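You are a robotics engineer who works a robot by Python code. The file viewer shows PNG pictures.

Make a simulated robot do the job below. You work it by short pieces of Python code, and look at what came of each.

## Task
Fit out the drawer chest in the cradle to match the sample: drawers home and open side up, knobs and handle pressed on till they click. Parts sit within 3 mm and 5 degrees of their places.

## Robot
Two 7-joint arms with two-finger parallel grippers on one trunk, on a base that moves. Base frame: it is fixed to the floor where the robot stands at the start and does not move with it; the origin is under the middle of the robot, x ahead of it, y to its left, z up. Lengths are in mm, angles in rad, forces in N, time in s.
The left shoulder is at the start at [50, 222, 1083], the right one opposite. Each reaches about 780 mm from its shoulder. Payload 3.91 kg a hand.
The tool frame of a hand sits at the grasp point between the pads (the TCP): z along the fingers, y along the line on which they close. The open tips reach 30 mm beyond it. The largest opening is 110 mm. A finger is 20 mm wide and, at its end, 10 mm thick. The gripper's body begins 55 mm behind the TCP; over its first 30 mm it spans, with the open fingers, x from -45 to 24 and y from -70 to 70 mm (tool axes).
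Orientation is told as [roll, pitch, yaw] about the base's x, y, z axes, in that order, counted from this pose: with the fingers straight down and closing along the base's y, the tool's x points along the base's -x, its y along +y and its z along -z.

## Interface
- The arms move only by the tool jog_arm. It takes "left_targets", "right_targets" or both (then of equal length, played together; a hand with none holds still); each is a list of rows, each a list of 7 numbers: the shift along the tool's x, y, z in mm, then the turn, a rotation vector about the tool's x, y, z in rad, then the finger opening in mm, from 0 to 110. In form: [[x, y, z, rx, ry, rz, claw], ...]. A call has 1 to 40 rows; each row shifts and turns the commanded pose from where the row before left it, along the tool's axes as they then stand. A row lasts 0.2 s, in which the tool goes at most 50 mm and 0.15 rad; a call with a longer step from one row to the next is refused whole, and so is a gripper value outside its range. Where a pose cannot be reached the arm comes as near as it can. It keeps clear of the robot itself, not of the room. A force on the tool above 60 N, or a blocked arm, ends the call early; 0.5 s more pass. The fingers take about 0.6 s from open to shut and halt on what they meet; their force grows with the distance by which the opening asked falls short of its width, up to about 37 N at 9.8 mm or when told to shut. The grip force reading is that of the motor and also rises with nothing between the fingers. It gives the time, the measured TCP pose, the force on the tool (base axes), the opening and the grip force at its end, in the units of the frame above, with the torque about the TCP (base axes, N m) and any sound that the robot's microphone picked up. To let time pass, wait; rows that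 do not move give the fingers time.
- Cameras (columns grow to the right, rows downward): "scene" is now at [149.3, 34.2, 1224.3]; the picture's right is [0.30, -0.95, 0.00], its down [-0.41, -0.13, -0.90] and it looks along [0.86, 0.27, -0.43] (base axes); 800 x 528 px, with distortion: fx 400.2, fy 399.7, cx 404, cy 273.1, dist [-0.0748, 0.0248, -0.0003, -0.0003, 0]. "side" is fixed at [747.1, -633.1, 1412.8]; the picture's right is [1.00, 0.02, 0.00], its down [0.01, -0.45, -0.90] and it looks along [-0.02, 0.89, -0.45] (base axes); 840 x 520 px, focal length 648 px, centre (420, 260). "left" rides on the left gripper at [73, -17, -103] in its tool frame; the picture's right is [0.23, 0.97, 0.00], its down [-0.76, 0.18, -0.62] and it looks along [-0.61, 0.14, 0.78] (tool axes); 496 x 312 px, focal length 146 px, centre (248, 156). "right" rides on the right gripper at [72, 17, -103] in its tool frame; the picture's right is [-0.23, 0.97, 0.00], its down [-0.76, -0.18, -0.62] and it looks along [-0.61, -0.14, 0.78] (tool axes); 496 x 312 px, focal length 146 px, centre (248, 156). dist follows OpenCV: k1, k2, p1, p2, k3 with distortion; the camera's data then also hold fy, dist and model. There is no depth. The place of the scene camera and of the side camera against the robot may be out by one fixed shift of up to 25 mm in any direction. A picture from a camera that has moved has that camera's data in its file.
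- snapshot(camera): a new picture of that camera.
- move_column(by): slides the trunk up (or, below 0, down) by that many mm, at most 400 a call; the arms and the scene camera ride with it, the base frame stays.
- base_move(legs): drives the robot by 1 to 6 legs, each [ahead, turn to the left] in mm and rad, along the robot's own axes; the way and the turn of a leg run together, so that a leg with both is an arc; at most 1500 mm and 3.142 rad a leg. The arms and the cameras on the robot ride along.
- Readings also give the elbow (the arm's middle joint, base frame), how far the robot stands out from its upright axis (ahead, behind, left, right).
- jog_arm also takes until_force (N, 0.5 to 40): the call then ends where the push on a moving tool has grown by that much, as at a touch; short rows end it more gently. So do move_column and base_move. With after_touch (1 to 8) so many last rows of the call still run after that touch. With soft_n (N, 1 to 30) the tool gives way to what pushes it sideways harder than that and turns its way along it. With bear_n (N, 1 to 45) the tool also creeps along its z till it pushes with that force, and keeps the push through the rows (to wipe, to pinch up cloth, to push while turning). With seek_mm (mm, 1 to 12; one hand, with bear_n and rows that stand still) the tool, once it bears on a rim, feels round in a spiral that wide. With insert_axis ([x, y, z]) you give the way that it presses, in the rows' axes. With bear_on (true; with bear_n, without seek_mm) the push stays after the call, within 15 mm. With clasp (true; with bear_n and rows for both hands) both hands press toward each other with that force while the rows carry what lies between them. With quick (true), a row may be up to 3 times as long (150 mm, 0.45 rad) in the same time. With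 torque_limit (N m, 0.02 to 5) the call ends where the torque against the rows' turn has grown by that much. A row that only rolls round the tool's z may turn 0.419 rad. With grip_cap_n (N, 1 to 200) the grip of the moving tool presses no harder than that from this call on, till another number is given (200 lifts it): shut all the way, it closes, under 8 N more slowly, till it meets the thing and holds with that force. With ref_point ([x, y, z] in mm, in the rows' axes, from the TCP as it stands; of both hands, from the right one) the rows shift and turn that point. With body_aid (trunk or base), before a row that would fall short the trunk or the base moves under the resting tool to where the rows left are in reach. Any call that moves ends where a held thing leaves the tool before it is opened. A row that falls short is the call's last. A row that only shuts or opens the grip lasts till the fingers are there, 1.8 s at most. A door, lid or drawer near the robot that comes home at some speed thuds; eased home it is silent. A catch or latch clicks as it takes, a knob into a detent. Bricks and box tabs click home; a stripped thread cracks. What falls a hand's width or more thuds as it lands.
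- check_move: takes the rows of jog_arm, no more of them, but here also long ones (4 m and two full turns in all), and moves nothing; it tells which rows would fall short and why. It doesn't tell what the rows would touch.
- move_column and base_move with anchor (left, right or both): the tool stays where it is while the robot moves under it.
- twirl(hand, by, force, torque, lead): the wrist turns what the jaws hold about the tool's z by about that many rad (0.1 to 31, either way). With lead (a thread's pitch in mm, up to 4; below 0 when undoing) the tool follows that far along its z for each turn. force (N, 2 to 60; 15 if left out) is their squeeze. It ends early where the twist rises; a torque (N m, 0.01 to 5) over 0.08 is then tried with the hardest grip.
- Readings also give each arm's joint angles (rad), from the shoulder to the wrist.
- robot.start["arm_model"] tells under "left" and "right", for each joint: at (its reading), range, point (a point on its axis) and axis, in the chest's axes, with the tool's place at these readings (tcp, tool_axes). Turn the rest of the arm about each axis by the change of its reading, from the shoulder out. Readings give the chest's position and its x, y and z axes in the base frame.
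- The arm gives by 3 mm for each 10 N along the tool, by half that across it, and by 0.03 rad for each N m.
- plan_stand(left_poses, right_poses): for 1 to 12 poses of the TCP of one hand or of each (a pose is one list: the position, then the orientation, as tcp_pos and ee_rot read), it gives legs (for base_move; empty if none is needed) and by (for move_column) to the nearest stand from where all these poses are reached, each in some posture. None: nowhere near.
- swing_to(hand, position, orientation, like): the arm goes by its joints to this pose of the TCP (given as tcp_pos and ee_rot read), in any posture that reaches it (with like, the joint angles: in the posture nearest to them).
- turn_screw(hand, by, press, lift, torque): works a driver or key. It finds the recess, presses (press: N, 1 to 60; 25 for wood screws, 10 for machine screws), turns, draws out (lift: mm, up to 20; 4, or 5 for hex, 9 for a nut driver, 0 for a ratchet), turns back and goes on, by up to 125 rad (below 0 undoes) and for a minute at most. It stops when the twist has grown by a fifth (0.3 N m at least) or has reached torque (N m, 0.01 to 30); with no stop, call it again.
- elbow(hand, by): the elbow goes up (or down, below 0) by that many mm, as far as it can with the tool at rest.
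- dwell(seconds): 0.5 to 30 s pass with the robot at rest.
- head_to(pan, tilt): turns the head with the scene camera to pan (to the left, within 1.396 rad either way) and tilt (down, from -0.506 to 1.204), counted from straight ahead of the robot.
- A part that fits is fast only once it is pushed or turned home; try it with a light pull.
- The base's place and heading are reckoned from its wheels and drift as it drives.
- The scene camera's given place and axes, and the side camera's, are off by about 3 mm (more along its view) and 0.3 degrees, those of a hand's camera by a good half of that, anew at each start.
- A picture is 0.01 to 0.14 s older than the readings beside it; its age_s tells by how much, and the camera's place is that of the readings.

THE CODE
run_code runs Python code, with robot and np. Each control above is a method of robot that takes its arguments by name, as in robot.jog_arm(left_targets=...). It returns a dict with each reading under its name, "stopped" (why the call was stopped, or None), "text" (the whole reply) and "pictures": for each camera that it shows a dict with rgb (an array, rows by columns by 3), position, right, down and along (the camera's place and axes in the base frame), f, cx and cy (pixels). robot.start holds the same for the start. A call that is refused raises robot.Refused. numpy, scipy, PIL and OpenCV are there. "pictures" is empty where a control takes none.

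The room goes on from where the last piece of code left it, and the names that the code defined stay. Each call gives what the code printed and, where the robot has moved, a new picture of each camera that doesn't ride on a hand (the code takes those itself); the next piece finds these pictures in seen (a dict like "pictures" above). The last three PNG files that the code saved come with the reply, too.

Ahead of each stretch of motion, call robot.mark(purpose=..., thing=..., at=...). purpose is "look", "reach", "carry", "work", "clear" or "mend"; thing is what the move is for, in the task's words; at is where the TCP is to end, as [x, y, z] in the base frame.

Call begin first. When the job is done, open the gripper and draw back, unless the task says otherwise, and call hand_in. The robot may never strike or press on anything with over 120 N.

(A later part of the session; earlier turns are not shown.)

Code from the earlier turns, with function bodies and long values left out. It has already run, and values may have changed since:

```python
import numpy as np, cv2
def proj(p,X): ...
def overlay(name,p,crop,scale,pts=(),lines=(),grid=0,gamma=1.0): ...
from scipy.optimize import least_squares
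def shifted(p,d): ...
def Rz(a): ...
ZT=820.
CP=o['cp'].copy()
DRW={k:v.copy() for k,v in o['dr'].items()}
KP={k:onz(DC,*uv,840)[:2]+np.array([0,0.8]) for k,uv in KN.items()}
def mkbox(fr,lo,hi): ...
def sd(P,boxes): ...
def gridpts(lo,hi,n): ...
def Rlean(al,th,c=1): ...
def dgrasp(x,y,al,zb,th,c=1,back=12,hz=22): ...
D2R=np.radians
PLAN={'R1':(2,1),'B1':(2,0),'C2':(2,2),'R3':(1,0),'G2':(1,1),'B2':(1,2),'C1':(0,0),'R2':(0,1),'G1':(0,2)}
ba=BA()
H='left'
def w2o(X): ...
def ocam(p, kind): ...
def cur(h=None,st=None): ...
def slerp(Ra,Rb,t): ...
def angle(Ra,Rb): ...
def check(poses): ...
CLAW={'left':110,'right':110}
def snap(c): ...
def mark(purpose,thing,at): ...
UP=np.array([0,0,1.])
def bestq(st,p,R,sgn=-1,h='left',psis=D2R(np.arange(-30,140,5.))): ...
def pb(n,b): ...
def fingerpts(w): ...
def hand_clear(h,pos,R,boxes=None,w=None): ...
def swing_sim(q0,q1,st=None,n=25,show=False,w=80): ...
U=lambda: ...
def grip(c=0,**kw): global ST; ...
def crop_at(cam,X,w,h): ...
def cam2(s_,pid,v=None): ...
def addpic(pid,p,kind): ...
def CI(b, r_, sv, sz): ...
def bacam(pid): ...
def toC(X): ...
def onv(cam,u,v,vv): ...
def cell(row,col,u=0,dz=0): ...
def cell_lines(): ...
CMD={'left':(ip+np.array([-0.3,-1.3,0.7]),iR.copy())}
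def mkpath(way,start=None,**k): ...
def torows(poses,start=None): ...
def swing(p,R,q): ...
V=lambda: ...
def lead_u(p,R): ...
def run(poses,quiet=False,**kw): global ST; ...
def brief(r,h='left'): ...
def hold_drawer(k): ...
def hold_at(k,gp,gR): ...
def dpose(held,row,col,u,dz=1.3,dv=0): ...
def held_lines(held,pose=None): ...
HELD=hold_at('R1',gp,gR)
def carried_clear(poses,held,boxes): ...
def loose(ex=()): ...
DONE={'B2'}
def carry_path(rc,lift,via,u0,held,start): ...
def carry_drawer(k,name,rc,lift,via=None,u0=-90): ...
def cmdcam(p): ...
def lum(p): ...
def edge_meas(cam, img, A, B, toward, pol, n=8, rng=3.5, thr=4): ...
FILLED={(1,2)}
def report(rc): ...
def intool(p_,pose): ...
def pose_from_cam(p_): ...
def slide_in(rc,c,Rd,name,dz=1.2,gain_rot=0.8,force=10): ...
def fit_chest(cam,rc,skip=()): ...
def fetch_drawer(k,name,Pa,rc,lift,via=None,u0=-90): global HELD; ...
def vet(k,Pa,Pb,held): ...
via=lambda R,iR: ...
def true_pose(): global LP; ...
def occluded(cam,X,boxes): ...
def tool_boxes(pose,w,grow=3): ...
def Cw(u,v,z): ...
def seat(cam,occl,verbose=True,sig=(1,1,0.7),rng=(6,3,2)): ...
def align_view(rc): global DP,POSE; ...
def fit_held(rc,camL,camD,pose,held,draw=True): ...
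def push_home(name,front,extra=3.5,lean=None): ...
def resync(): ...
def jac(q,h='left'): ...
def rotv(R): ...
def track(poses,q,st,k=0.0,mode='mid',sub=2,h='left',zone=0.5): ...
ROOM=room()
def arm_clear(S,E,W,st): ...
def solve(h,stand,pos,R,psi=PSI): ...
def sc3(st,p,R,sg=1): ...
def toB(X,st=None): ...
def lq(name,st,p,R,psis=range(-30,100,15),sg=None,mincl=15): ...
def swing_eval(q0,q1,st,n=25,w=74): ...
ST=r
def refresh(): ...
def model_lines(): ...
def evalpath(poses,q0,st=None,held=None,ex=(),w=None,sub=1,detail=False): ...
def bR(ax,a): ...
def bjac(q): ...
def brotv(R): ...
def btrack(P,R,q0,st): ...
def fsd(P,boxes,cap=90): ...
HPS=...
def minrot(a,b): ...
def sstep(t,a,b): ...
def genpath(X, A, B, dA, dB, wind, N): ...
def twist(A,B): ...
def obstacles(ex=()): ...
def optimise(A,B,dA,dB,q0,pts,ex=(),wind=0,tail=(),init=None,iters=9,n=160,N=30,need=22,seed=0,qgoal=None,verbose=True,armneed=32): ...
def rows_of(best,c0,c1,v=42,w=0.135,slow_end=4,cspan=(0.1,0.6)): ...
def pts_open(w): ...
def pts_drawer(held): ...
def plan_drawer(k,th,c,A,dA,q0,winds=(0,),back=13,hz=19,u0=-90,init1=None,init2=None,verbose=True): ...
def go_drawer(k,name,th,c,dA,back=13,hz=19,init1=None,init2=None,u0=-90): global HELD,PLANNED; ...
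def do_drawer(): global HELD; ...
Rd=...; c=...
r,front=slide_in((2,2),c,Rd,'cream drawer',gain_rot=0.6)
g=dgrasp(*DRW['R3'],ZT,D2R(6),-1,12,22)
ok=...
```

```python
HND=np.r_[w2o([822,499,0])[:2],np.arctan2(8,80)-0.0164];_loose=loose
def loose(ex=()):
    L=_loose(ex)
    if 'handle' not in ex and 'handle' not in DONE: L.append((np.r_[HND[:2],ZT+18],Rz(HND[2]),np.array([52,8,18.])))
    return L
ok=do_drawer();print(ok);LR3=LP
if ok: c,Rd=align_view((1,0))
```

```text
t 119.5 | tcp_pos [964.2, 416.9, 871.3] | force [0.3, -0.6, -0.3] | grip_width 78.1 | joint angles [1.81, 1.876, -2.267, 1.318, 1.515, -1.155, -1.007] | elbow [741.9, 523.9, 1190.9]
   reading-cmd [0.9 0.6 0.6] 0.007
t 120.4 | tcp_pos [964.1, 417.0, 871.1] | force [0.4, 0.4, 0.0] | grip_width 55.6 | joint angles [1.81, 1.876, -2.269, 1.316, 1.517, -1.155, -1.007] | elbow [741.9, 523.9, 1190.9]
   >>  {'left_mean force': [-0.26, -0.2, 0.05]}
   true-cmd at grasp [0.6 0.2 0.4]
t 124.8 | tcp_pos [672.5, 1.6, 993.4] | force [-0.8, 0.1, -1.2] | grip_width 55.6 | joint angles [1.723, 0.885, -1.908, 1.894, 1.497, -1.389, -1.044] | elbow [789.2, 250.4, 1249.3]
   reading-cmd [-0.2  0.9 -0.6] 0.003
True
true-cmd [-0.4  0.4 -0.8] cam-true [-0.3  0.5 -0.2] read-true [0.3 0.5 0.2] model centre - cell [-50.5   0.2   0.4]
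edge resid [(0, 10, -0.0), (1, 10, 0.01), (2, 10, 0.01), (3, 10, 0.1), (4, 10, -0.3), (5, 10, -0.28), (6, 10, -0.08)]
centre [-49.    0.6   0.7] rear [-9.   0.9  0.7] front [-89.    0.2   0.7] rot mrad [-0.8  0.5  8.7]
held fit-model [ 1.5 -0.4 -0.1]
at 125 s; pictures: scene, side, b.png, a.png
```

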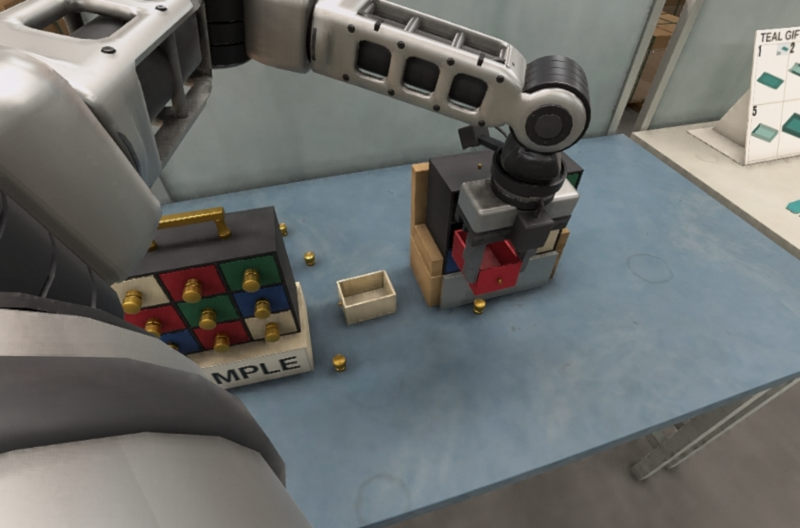

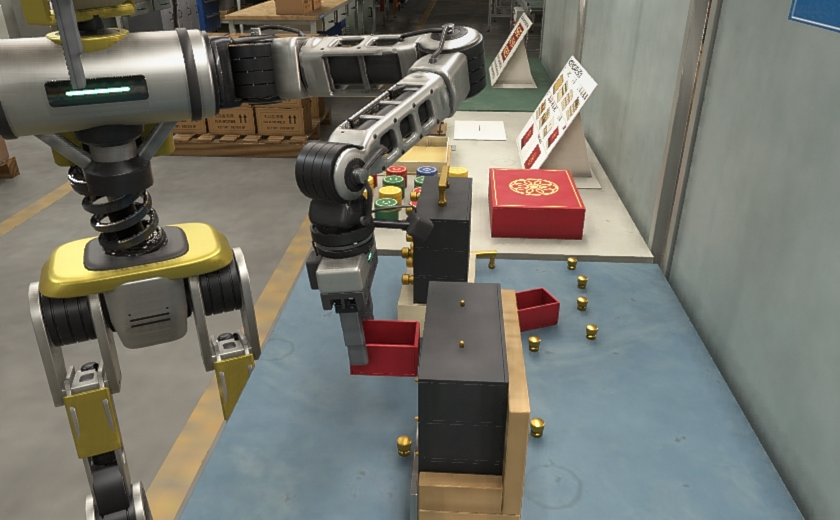

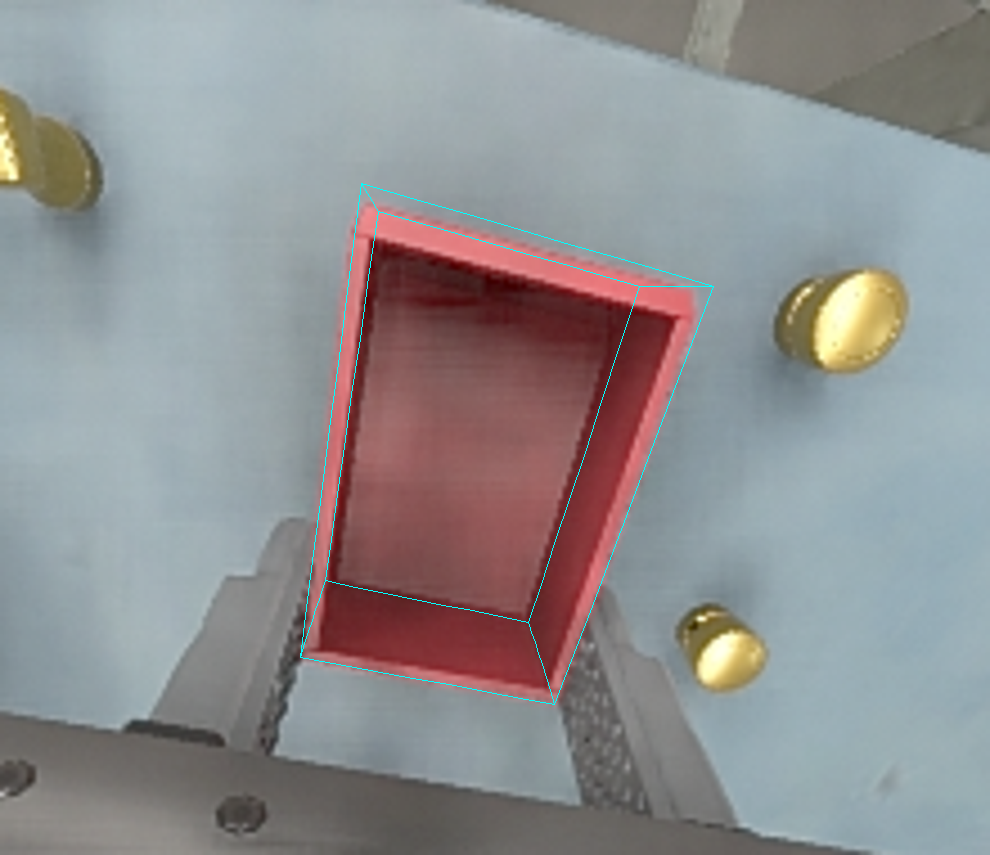

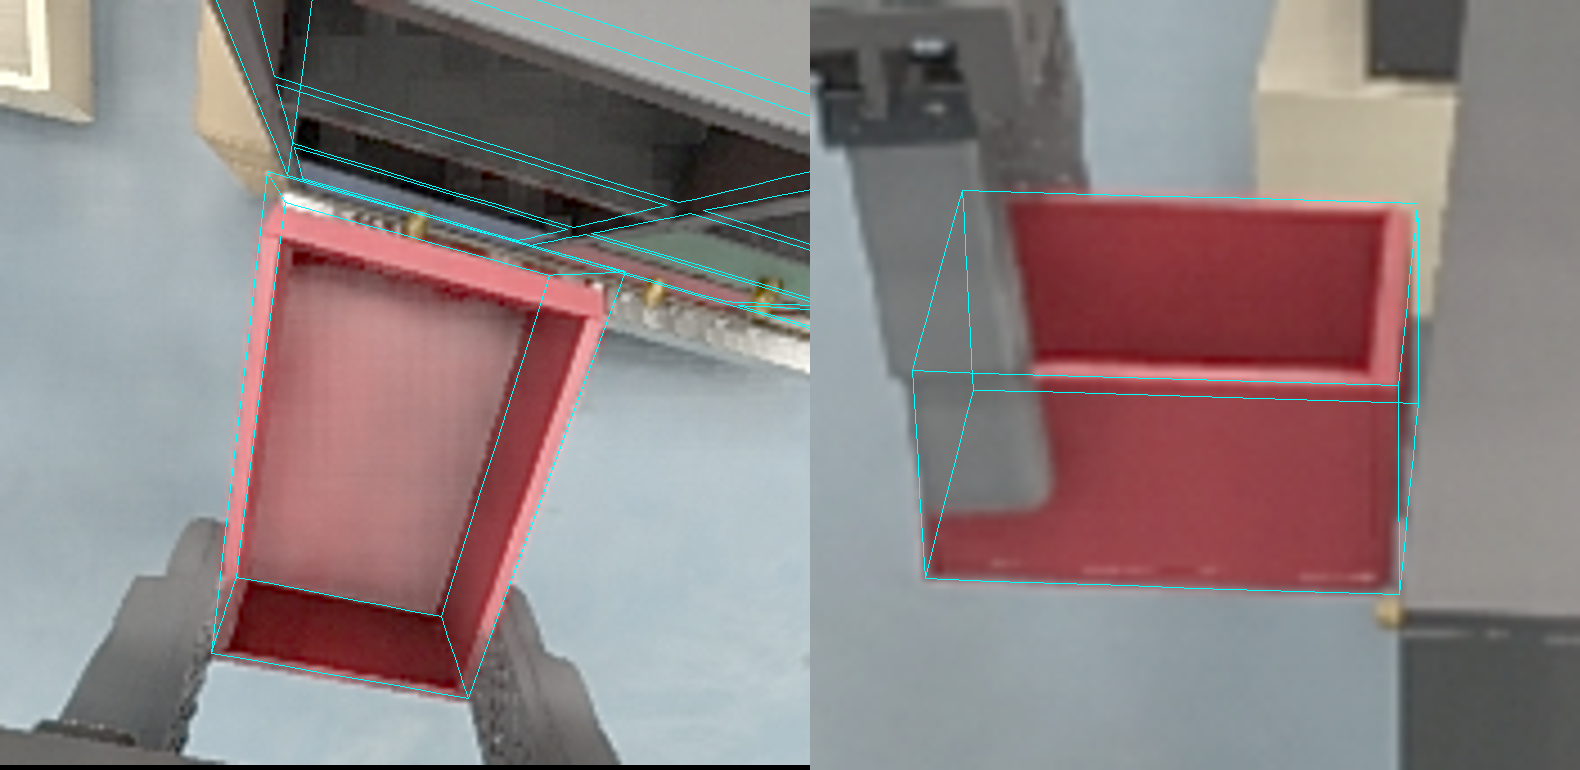

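```python
def seat(cam,occl,verbose=True,sig=(2,1.5,0.7),rng=(10,4,2)):
    img=lum(cam);cz=toC(cam['position']);x=np.zeros(3);Rc=Rz(CP[3])
    for it,rg in enumerate(rng):
        E=[]
        if cz[2]>5:
            E+=[(Cw(0,-93,0),Cw(0,93,0),-U(),0 if cz[0]>-8 else -1,24)]
            E+=[(Cw(3,sg*95,0),Cw(70,sg*95,0),sg*V(),0,8) for sg in(1,-1) if sg*cz[1]<95]
        if cz[0]<-12 and(it>0 or cz[2]<=5):
            E+=[(Cw(0,sg*95,-5),Cw(0,sg*95,-105),sg*V(),1,10) for sg in(1,-1) if sg*cz[1]<95]
            for r_ in range(3):
                for c in range(3):
                    if (r_,c) in FILLED: Ed=[((28,6),(28,36),(1,0)),((-28,6),(-28,36),(-1,0)),((-22,42),(22,42),(0,1)),((-22,0),(22,0),(0,-1))]
                    else: Ed=[((29,8),(29,36),(-1,0)),((-29,8),(-29,36),(1,0)),((-20,44),(20,44),(0,-1))]
                    E+=[(cell(r_,c,0,a[1])+a[0]*V(),cell(r_,c,0,b[1])+b[0]*V(),tw[0]*V()+tw[1]*UP,-1,4) for a,b,tw in Ed]
        cm=shifted(cam,Rc@x);M=[]
        for j,(A,B,tw,pol,n) in enumerate(E):
            for t,uv,nn,g in edge_meas(cm,img,A,B,tw,pol,n=n,rng=rg,thr=4):
                X=A+(B-A)*t
                if not occluded(cm,X,occl): M.append((X,uv,nn,min(g,20)/20))
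        if not M: continue
        XX=np.array([m[0] for m in M]);UV=np.array([m[1] for m in M]);NN=np.array([m[2] for m in M]);WW=np.array([m[3] for m in M])
        f=lambda x:np.r_[((proj(shifted(cam,Rc@x),XX)-UV)*NN).sum(1)*WW/0.7,x/np.array(sig)]
        r=least_squares(f,x,loss='soft_l1');x=r.x
        if verbose and it==len(rng)-1: print('camera seated by',x,'n',len(M),'rms %.2f'%np.sqrt(np.mean((r.fun[:-3]*0.7/WW)**2)))
    return shifted(cam,Rc@x),Rc@x
c,Rd=align_view((1,0))
```

```text
camera seated by [1.7 0.4 1.6] n 115 rms 0.60
true-cmd [1.3 0.7 0.8] cam-true [-2.   0.1 -1.8] read-true [-1.5  0.2 -1.4] model centre - cell [-48.8   0.6   2. ]
edge resid [(0, 10, 0.25), (1, 10, 0.33), (2, 10, 0.01), (3, 10, 0.08), (4, 10, -0.28), (5, 10, -0.32), (6, 10, -0.12)]
centre [-47.2   0.8   0.6] rear [-7.2  1.1  0.6] front [-87.2   0.5   0.6] rot mrad [-0.7  0.7  7.6]
held fit-model [ 1.4 -0.1  1.6]
at 125 s; pictures: a.png
```

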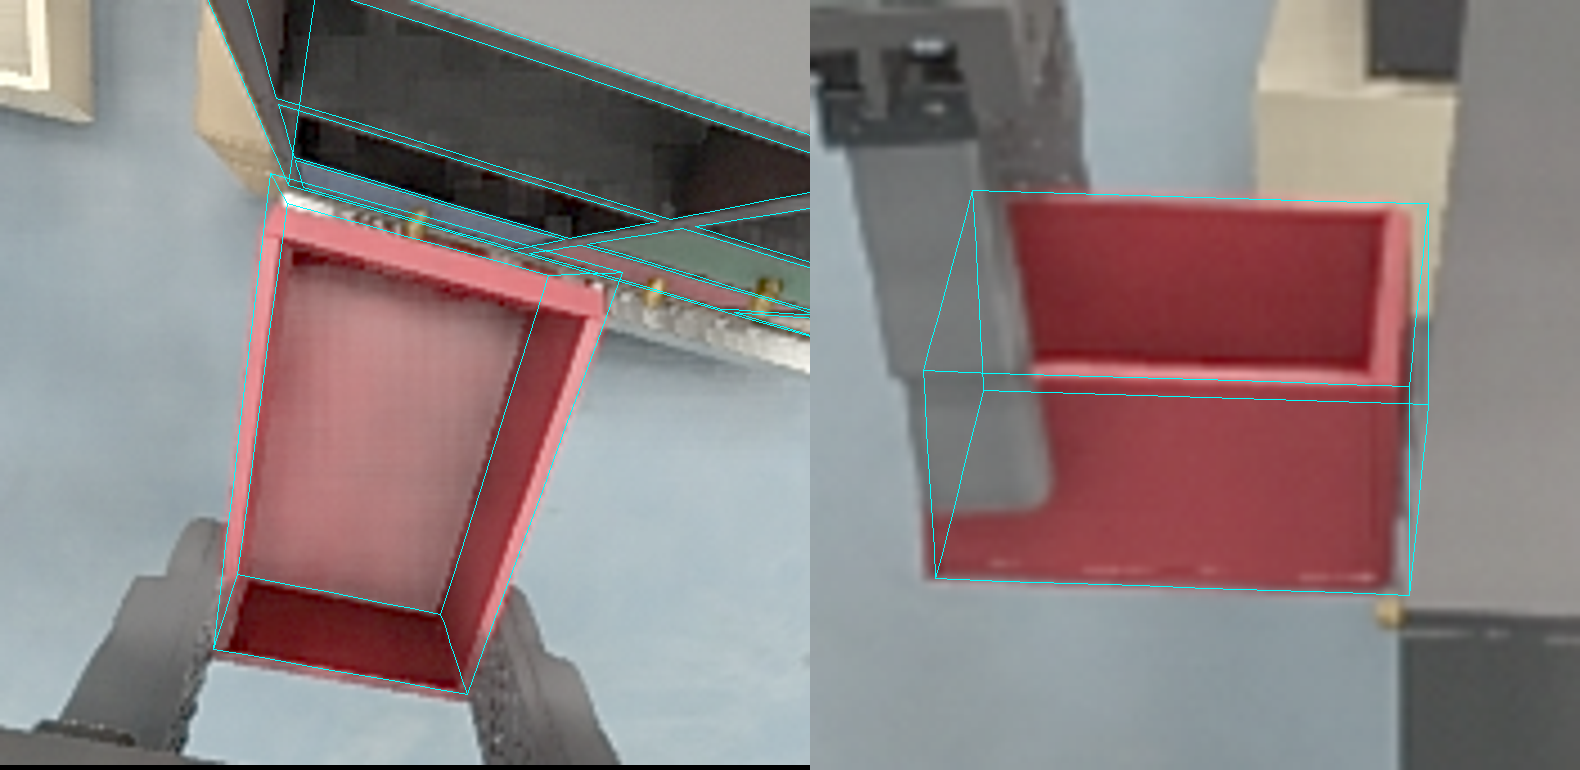

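```python
r,front=slide_in((1,0),c,Rd,'red drawer',gain_rot=0.6);print(front)
if not r['stopped']:
    push_home('red drawer',front-3,extra=2.5);DONE.add('R3');FILLED.add((1,0))
ba.v['odo2']=ba.v['odo2']+np.array([1.2,0.3,0])
_rf2=refresh
def refresh():
    _rf2();ROOM['pins']=mkbox(CP,(-8,-66,910),(0,66,1014))
refresh()
g=dgrasp(*DRW['R2'],ZT,D2R(-5),-1,10,20)
ok=go_drawer('R2','red drawer',-5,-1,-U(),back=10,hz=20,init1=(np.array([620,60,1100.]),g[0]*[1,1,0]+[-30,-60,1130]),init2=(g[0]*[1,1,0]+[0,-60,1130],np.array([560,40,1100.])));print(ok)
```

```text
t 127.9 | tcp_pos [734.6, -2.7, 994.5] | force [-2.3, 0.5, -4.2] | grip_width 55.6 | joint angles [1.712, 0.955, -1.894, 1.745, 1.513, -1.388, -1.26] | elbow [796.5, 268.6, 1245.1]
   reading-cmd [ 0.2  0.9 -0.2] 0.006
-25.305967661760718
t 132.1 | tcp_pos [740.4, -2.0, 996.8] | force [-0.4, 0.3, -0.8] | grip_width 23.6 | joint angles [1.719, 0.958, -1.902, 1.731, 1.522, -1.382, -1.283] | elbow [791.5, 271.7, 1242.5]
   >> stopped in row 8 (left hand): the force on the tool changed by as much as was asked; the commanded pose now lies on the row's line, as far along as the tool got {}
   reading-cmd [0.1 2.  2.1] 0.006
   finger edge at u = -0.0 / -0.3
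   cmd resynced by [-0.   1.2  2. ]
cost 31 T 21 margin 0.30 arm 42 hand slack -4 err 0.0 |q6| 1.03 [1.7, 1.69, -2.26, 1.54, 1.67, -1.03, -1.81]
cost 21 T 21 margin 0.34 arm 43 hand slack 0 err 0.0 |q6| 1.02 [1.66, 1.68, -2.22, 1.54, 1.68, -1.02, -1.81]
cost 21 T 21 margin 0.37 arm 46 hand slack 0 err 0.0 |q6| 1.06 [1.74, 0.77, -1.84, 1.36, 1.81, -1.45, -1.5]
cost 21 T 21 margin 0.36 arm 45 hand slack 1 err 0.0 |q6| 1.05 [1.74, 0.77, -1.83, 1.36, 1.81, -1.45, -1.5]
rows 18 err 0.0 margin 0.34 (j6) arm 43 hand 5 dq 0.13 q [1.66, 1.68, -2.23, 1.54, 1.68, -1.02, -1.81]
   arm  [112, 129, 134, 131, 127, 125, 124, 124, 124, 122, 116, 105, 91, 72, 59, 50, 45, 43]
   hand [5, 26, 40, 40, 33, 48, 64, 51, 35, 36, 44, 48, 42, 39, 24, 10, 11, 11]
rows 19 err 0.0 margin 0.38 (j3) arm 48 hand 27 dq 0.11 q [1.76, 0.74, -1.84, 1.55, 1.8, -1.41, -1.29]
   arm  [48, 60, 75, 88, 101, 112, 118, 123, 127, 133, 142, 152, 149, 142, 135, 129, 125, 123, 123]
   hand [27, 38, 43, 40, 40, 41, 46, 58, 54, 49, 49, 56, 72, 88, 96, 92, 80, 70, 62]
   held [33, 27, 46, 53, 47, 48, 58, 65, 54, 44, 37, 34, 33, 31, 34, 29, 20, 10, 2]
check: every row is in reach
check: every row is in reach
last rows [[-1.0, -18.0, 111.0], [-0.0, -7.0, 75.0], [0.0, -3.0, 45.0], [0.0, -1.0, 23.0], [0.0, -0.0, 8.0]]
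True
at 132 s; pictures: scene, side
```

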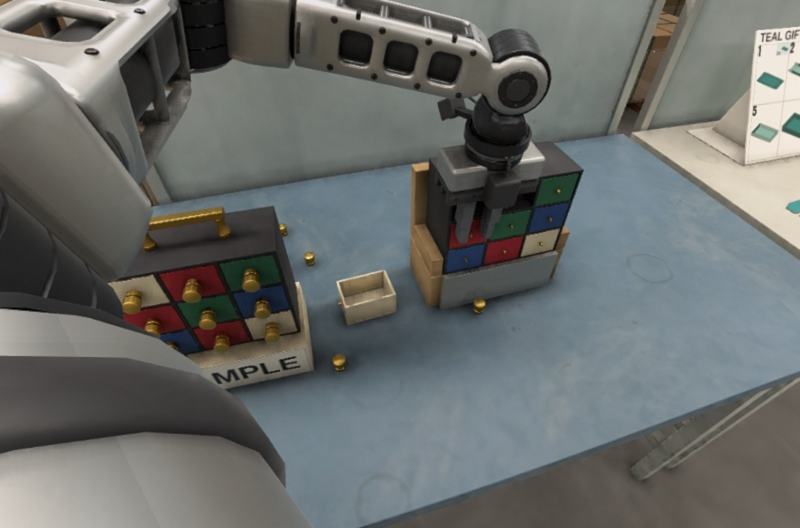

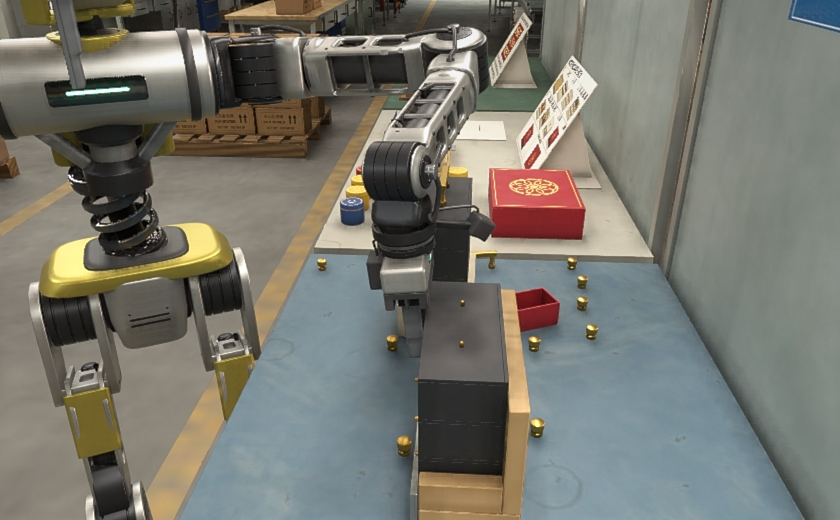

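```python
ok=do_drawer();print(ok);LR2=LP
if ok: c,Rd=align_view((0,1))
```

```text
t 136.1 | tcp_pos [902.2, 280.6, 868.6] | force [-1.1, 0.2, 1.8] | grip_width 78.1 | joint angles [1.59, 1.677, -2.164, 1.534, 1.693, -1.018, -1.813] | elbow [773.7, 480.8, 1214.6]
   reading-cmd [ 0.5 -1.1 -0.2] 0.003
t 137.1 | tcp_pos [902.1, 280.7, 868.6] | force [0.2, 0.1, 0.0] | grip_width 55.6 | joint angles [1.59, 1.677, -2.164, 1.534, 1.693, -1.018, -1.813] | elbow [773.7, 480.8, 1214.6]
   >>  {'left_mean force': [0.07, -0.01, -0.13]}
   true-cmd at grasp [ 0.1 -0.6 -0.3]
t 141.4 | tcp_pos [671.0, -62.5, 1036.9] | force [-0.5, 1.4, -1.3] | grip_width 55.6 | joint angles [1.7, 0.745, -1.761, 1.539, 1.756, -1.45, -1.281] | elbow [770.3, 211.2, 1253.7]
   reading-cmd [-0.1 -0.8 -2.5] 0.006
True
camera seated by [ 1.4 -1.5  0.3] n 23 rms 0.44
true-cmd [ 0.9 -3.3 -1.5] cam-true [-1.6  1.8  0.4] read-true [-1.   2.5 -1. ] model centre - cell [-48.9  -2.9  -0.2]
edge resid [(0, 10, -0.04), (1, 9, -0.1), (2, 1, -0.1), (3, 6, 0.18), (4, 10, -0.21), (5, 10, -0.15), (6, 10, -0.12)]
centre [-50.5  -3.1   0.6] rear [-10.5  -3.    0.6] front [-90.5  -3.2   0.6] rot mrad [-6.9 -0.7  2.5]
held fit-model [-1.6  0.1 -0.7]
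at 141 s; pictures: scene, side, b.png, a.png
```

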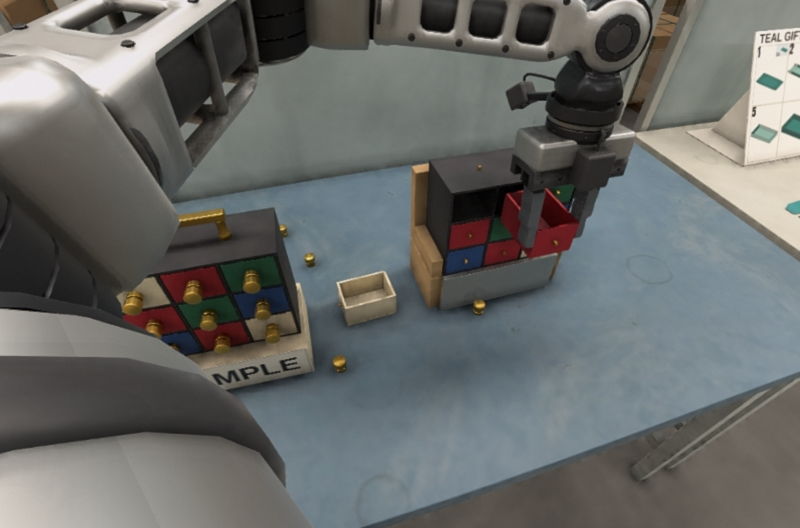

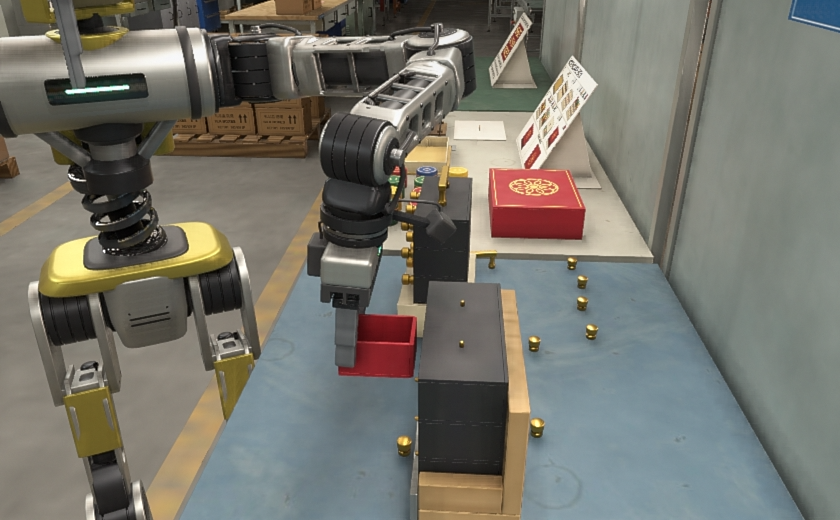

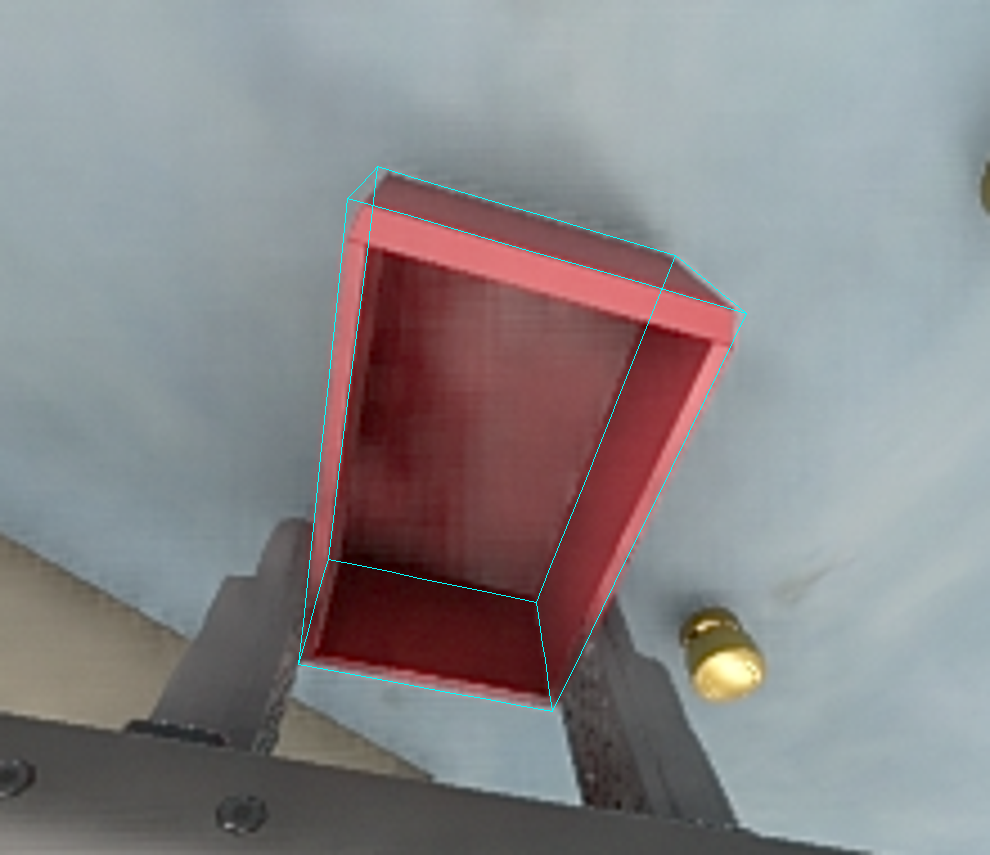

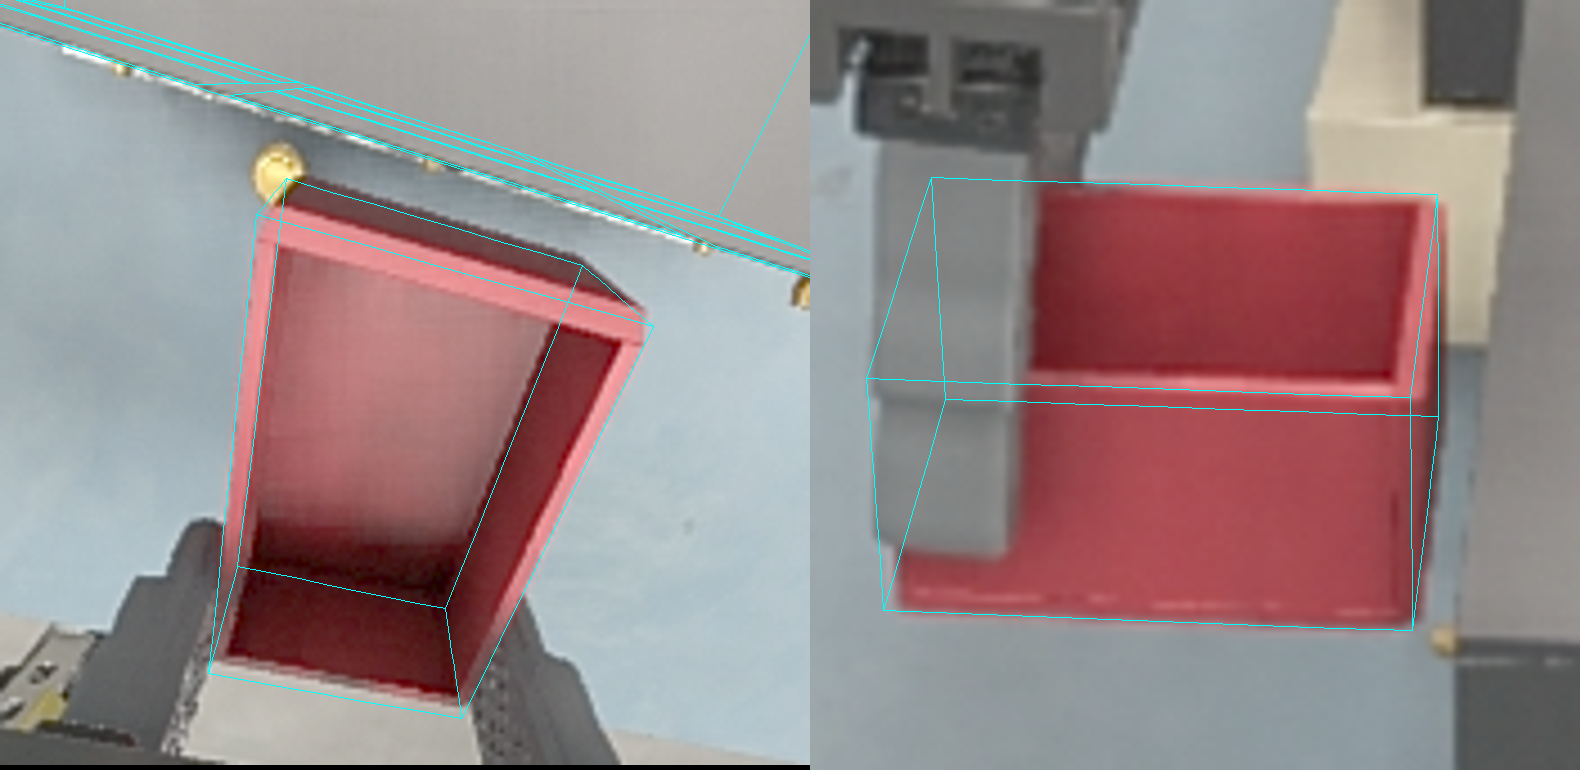

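```python
tp=pose_from_cam(LP);cl=shifted(ocam(LP,'left'),POSE[0]-tp[0])
PINS=[w2o(ba.v[k]) for k in('pinL','pinR')];print([toC(x) for x in PINS])
overlay('a.png',cl,(0,0,496,180),2.8,lines=cell_lines(),pts=PINS+[np.r_[KP['k3'],ZT+19]],gamma=0.7)
hh=(POSE[1].T@(c-POSE[0]),POSE[1].T@Rd);c1=ocam(snap('scene'),'scene')
overlay('b.png',c1,(420,140,620,290),6.5,lines=cell_lines()+held_lines(hh,POSE),gamma=0.7)
```

```text
[array([39.8, 40.1,  3.9]), array([ 40. , -40.1,   3.8])]
at 141 s; pictures: a.png, b.png
```

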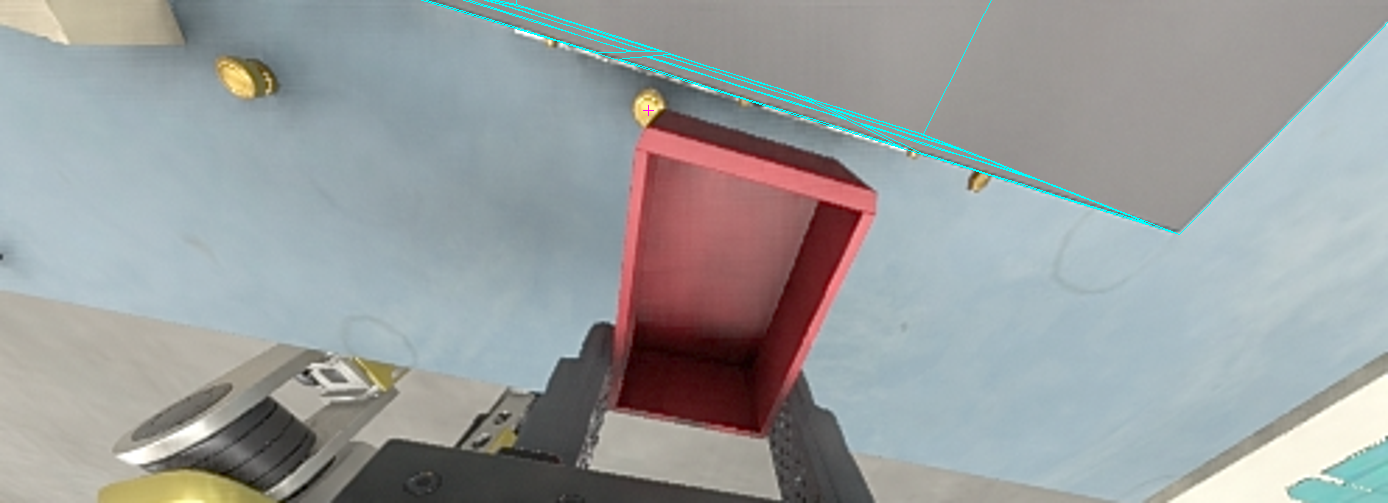

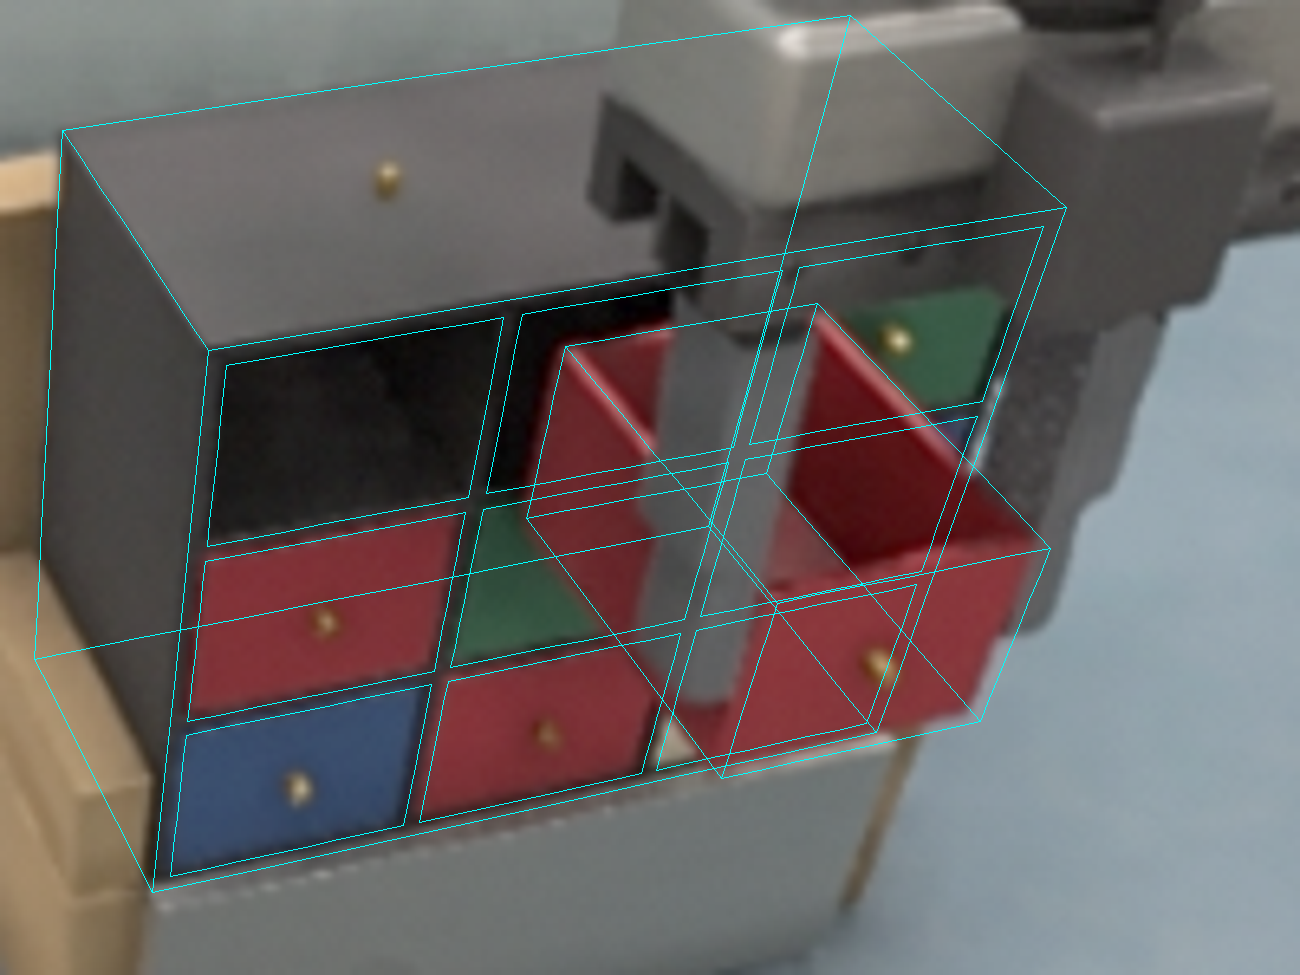

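```python
r,front=slide_in((0,1),c+0.7*V(),Rd,'red drawer',gain_rot=0.6,dz=1.2);print(front)
if not r['stopped']:
    push_home('red drawer',front-0.5,extra=3,lean=D2R(8));DONE.add('R2');FILLED.add((0,1))
for th in(-12,-15,-18):
    g=dgrasp(*DRW['C1'],ZT,D2R(th),1,9,20);print(th,{n:round(hand_clear(H,*g,[b],w=78)) for n,b in ROOM.items() if n in('sample','sbase','chest','back','cheeks')},round(sd((g[0]-190*g[1][:,2])[None],ROOM.values())[0]-46))
```

```text
t 144.4 | tcp_pos [729.3, -62.6, 1038.0] | force [-0.5, -0.9, -0.8] | grip_width 55.6 | joint angles [1.681, 0.794, -1.742, 1.403, 1.745, -1.477, -1.461] | elbow [776.0, 222.5, 1249.6]
   reading-cmd [-1.1  0.1 -2. ] 0.005
-31.222002054012194
t 148.7 | tcp_pos [733.9, -64.0, 1038.5] | force [-0.6, 0.8, 0.7] | grip_width 24.2 | joint angles [1.768, 0.763, -1.854, 1.504, 1.588, -1.471, -1.326] | elbow [772.4, 219.3, 1260.3]
   >> stopped in row 8 (left hand): the force on the tool changed by as much as was asked; the commanded pose now lies on the row's line, as far along as the tool got {}
   reading-cmd [-0.1 -1.  -1.3] 0.002
   finger edge at u = -0.6 / 0.5
   cmd resynced by [ 0.5 -1.9 -1.5]
-12 {'sample': 6, 'sbase': 56, 'chest': 55, 'cheeks': 58, 'back': 49} 51
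-15 {'sample': 14, 'sbase': 56, 'chest': 46, 'cheeks': 51, 'back': 41} 40
-18 {'sample': 21, 'sbase': 56, 'chest': 37, 'cheeks': 44, 'back': 33} 28
at 149 s; pictures: scene, side
```

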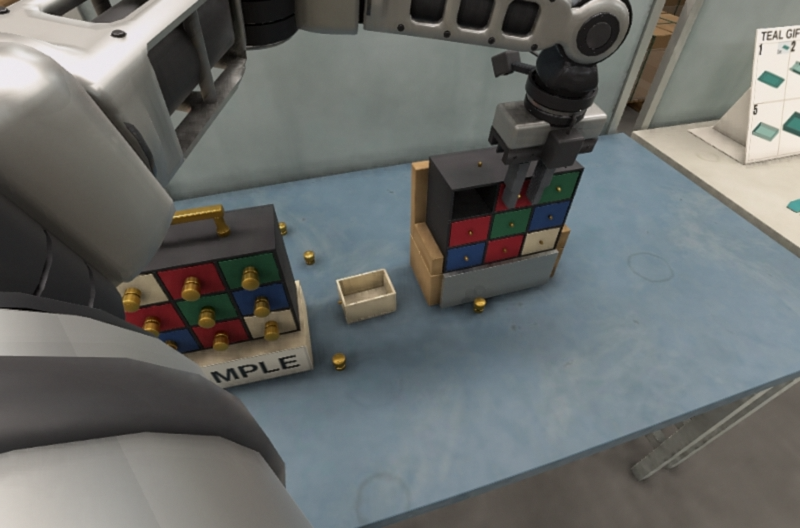

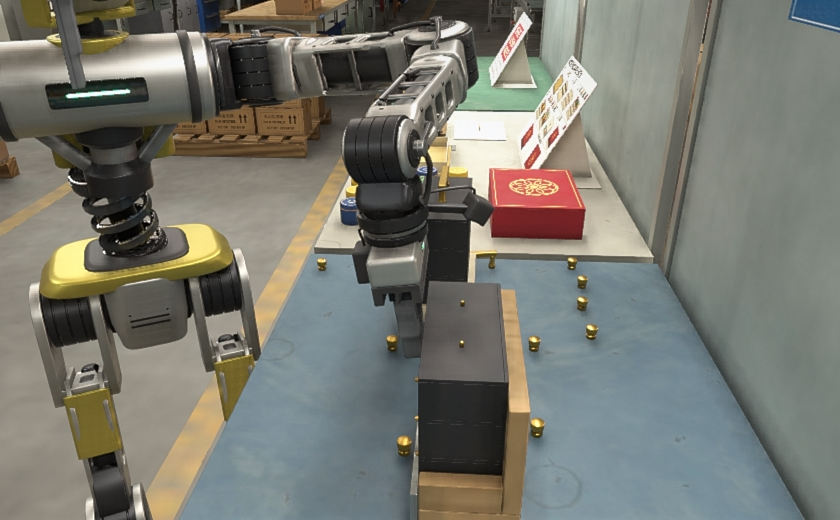

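```python
def lead_u(p,R):
    P=np.array([toC(p+R@np.array([x,0,z])) for x in(-10,10) for z in np.arange(30,-51,-2.)]);return P[P[:,2]<1.5,0].max()
def push_home(name,front,extra=3.5,lean=None,c=-1):
    p,R=CMD[H];tp=true_pose();tp=((tp[0]+cur()[0])/2,tp[1]);off=(p-tp[0])@U()
    R2=R if lean is None else Rlean(CP[3]+np.pi,lean,c);p2=p+30*R[:,2]-30*R2[:,2];p2=p2+(front-5+off-lead_u(p2,R2))*U()
    mark('work',name,p2-lead_u(p2,R2)*U());n=max(3,int(np.ceil(angle(R,R2)/0.12)));T=(0.3,0.75,1) if n==3 else np.linspace(0,1,n+1)[1:]
    run([(p,R,68)]+[(p+(p2-p)*t,slerp(R,R2,t),68) for t in T]+[(p2,R2,24)],quiet=True)
    d=extra+off-lead_u(p2,R2);n=int(np.ceil(d/5))
    r=run([(p2+d*(i+1)/n*U(),R2,24) for i in range(n)],until_force=4)
    tp=true_pose();print('   finger edge at u = %.1f / %.1f'%(lead_u(*cur()),lead_u(*tp)));resync();return r
ok=go_drawer('C1','cream drawer',-18,1,-U(),back=9,hz=20,init2=(np.array([740,170,1040.]),np.array([560,60,1040.])));print(ok)
```

```text
cost 37 T 21 margin 0.34 arm 28 hand slack -4 err 0.0 |q6| 1.31 [1.53, 1.19, -2.12, 1.7, 1.5, -1.31, 0.09]
cost 36 T 21 margin 0.40 arm 28 hand slack -5 err 0.0 |q6| 1.31 [1.53, 1.19, -2.12, 1.7, 1.5, -1.31, 0.09]
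cost 18 T 18 margin 0.46 arm 32 hand slack 1 err 0.0 |q6| 1.33 [1.77, 0.99, -1.87, 1.47, 2.01, -1.46, 1.51]
cost 18 T 18 margin 0.46 arm 32 hand slack 2 err 0.0 |q6| 1.33 [1.77, 0.99, -1.87, 1.47, 2.01, -1.46, 1.51]
rows 17 err 0.0 margin 0.40 (j4) arm 28 hand 0 dq 0.20 q [1.53, 1.19, -2.12, 1.7, 1.5, -1.31, 0.09]
   arm  [124, 126, 130, 135, 139, 139, 134, 127, 120, 111, 102, 91, 68, 47, 34, 30, 28]
   hand [0, 18, 35, 43, 46, 43, 42, 38, 35, 48, 53, 54, 31, 20, 11, 11, 11]
rows 14 err 0.0 margin 0.46 (j3) arm 34 hand 19 dq 0.18 q [1.79, 0.98, -1.88, 1.69, 1.99, -1.38, 1.72]
   arm  [34, 49, 64, 76, 86, 93, 100, 108, 115, 123, 131, 135, 137, 135]
   hand [20, 19, 25, 43, 51, 47, 46, 39, 38, 42, 44, 47, 47, 46]
   held [47, 45, 40, 35, 33, 32, 32, 35, 28, 25, 18, 13, 8, 2]
check: every row is in reach
check: every row is in reach
last rows [[-16.0, -11.0, 99.0], [-4.0, -5.0, 70.0], [-1.0, -2.0, 42.0], [-0.0, -0.0, 21.0], [0.0, -0.0, 7.0]]
True
at 149 s; pictures: scene, side
```

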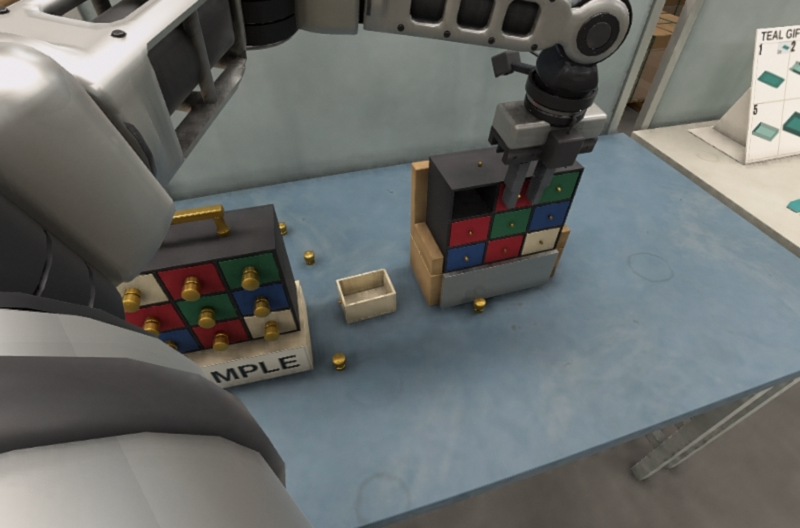

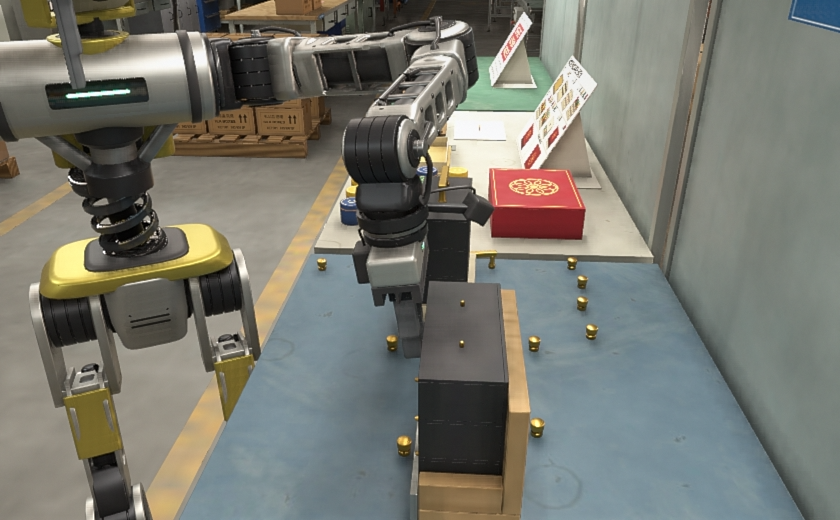

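```python
ok=do_drawer();print(ok)
if ok:
    c,Rd=align_view((0,0))
    hh=(POSE[1].T@(c-POSE[0]),POSE[1].T@Rd);c1=ocam(snap('scene'),'scene')
    overlay('c.png',c1,(420,140,620,290),6.5,lines=cell_lines()+held_lines(hh,POSE),gamma=0.7)
```

```text
t 152.4 | tcp_pos [797.6, 160.6, 867.8] | force [-0.1, 0.2, 0.0] | grip_width 78.1 | joint angles [1.504, 1.203, -2.087, 1.7, 1.489, -1.318, 0.091] | elbow [803.9, 342.1, 1206.0]
   reading-cmd [2.6 2.2 0.4] 0.004
t 153.4 | tcp_pos [797.5, 160.6, 867.9] | force [-0.7, -0.3, -1.0] | grip_width 55.8 | joint angles [1.506, 1.204, -2.086, 1.7, 1.489, -1.318, 0.089] | elbow [803.9, 342.1, 1206.0]
   >>  {'left_mean force': [0.01, 0.13, 0.11]}
   true-cmd at grasp [1.7 1.1 0.4]
t 156.7 | tcp_pos [679.9, 1.9, 1039.0] | force [0.0, -0.2, 0.1] | grip_width 55.8 | joint angles [1.752, 0.986, -1.836, 1.693, 1.965, -1.391, 1.731] | elbow [795.2, 279.5, 1255.1]
   reading-cmd [0.4 2.  0.2] 0.004
True
true-cmd [1.1 1.1 0.5] cam-true [0.6 0.1 0.3] read-true [-0.6  0.9 -0.3] model centre - cell [-48.7   1.2   2. ]
edge resid [(0, 5, -0.2), (1, 2, 0.33), (2, 6, 0.13), (3, 0, 9.0), (4, 10, -0.34), (5, 10, -0.15), (6, 10, -0.17)]
centre [-45.3   1.4   1.8] rear [-5.3  1.3  1.9] front [-85.3   1.4   1.6] rot mrad [ 4.5  3.7 -1.5]
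held fit-model [-3.3  0.2 -0.8]
at 157 s; pictures: scene, side, b.png, a.png, c.png
```

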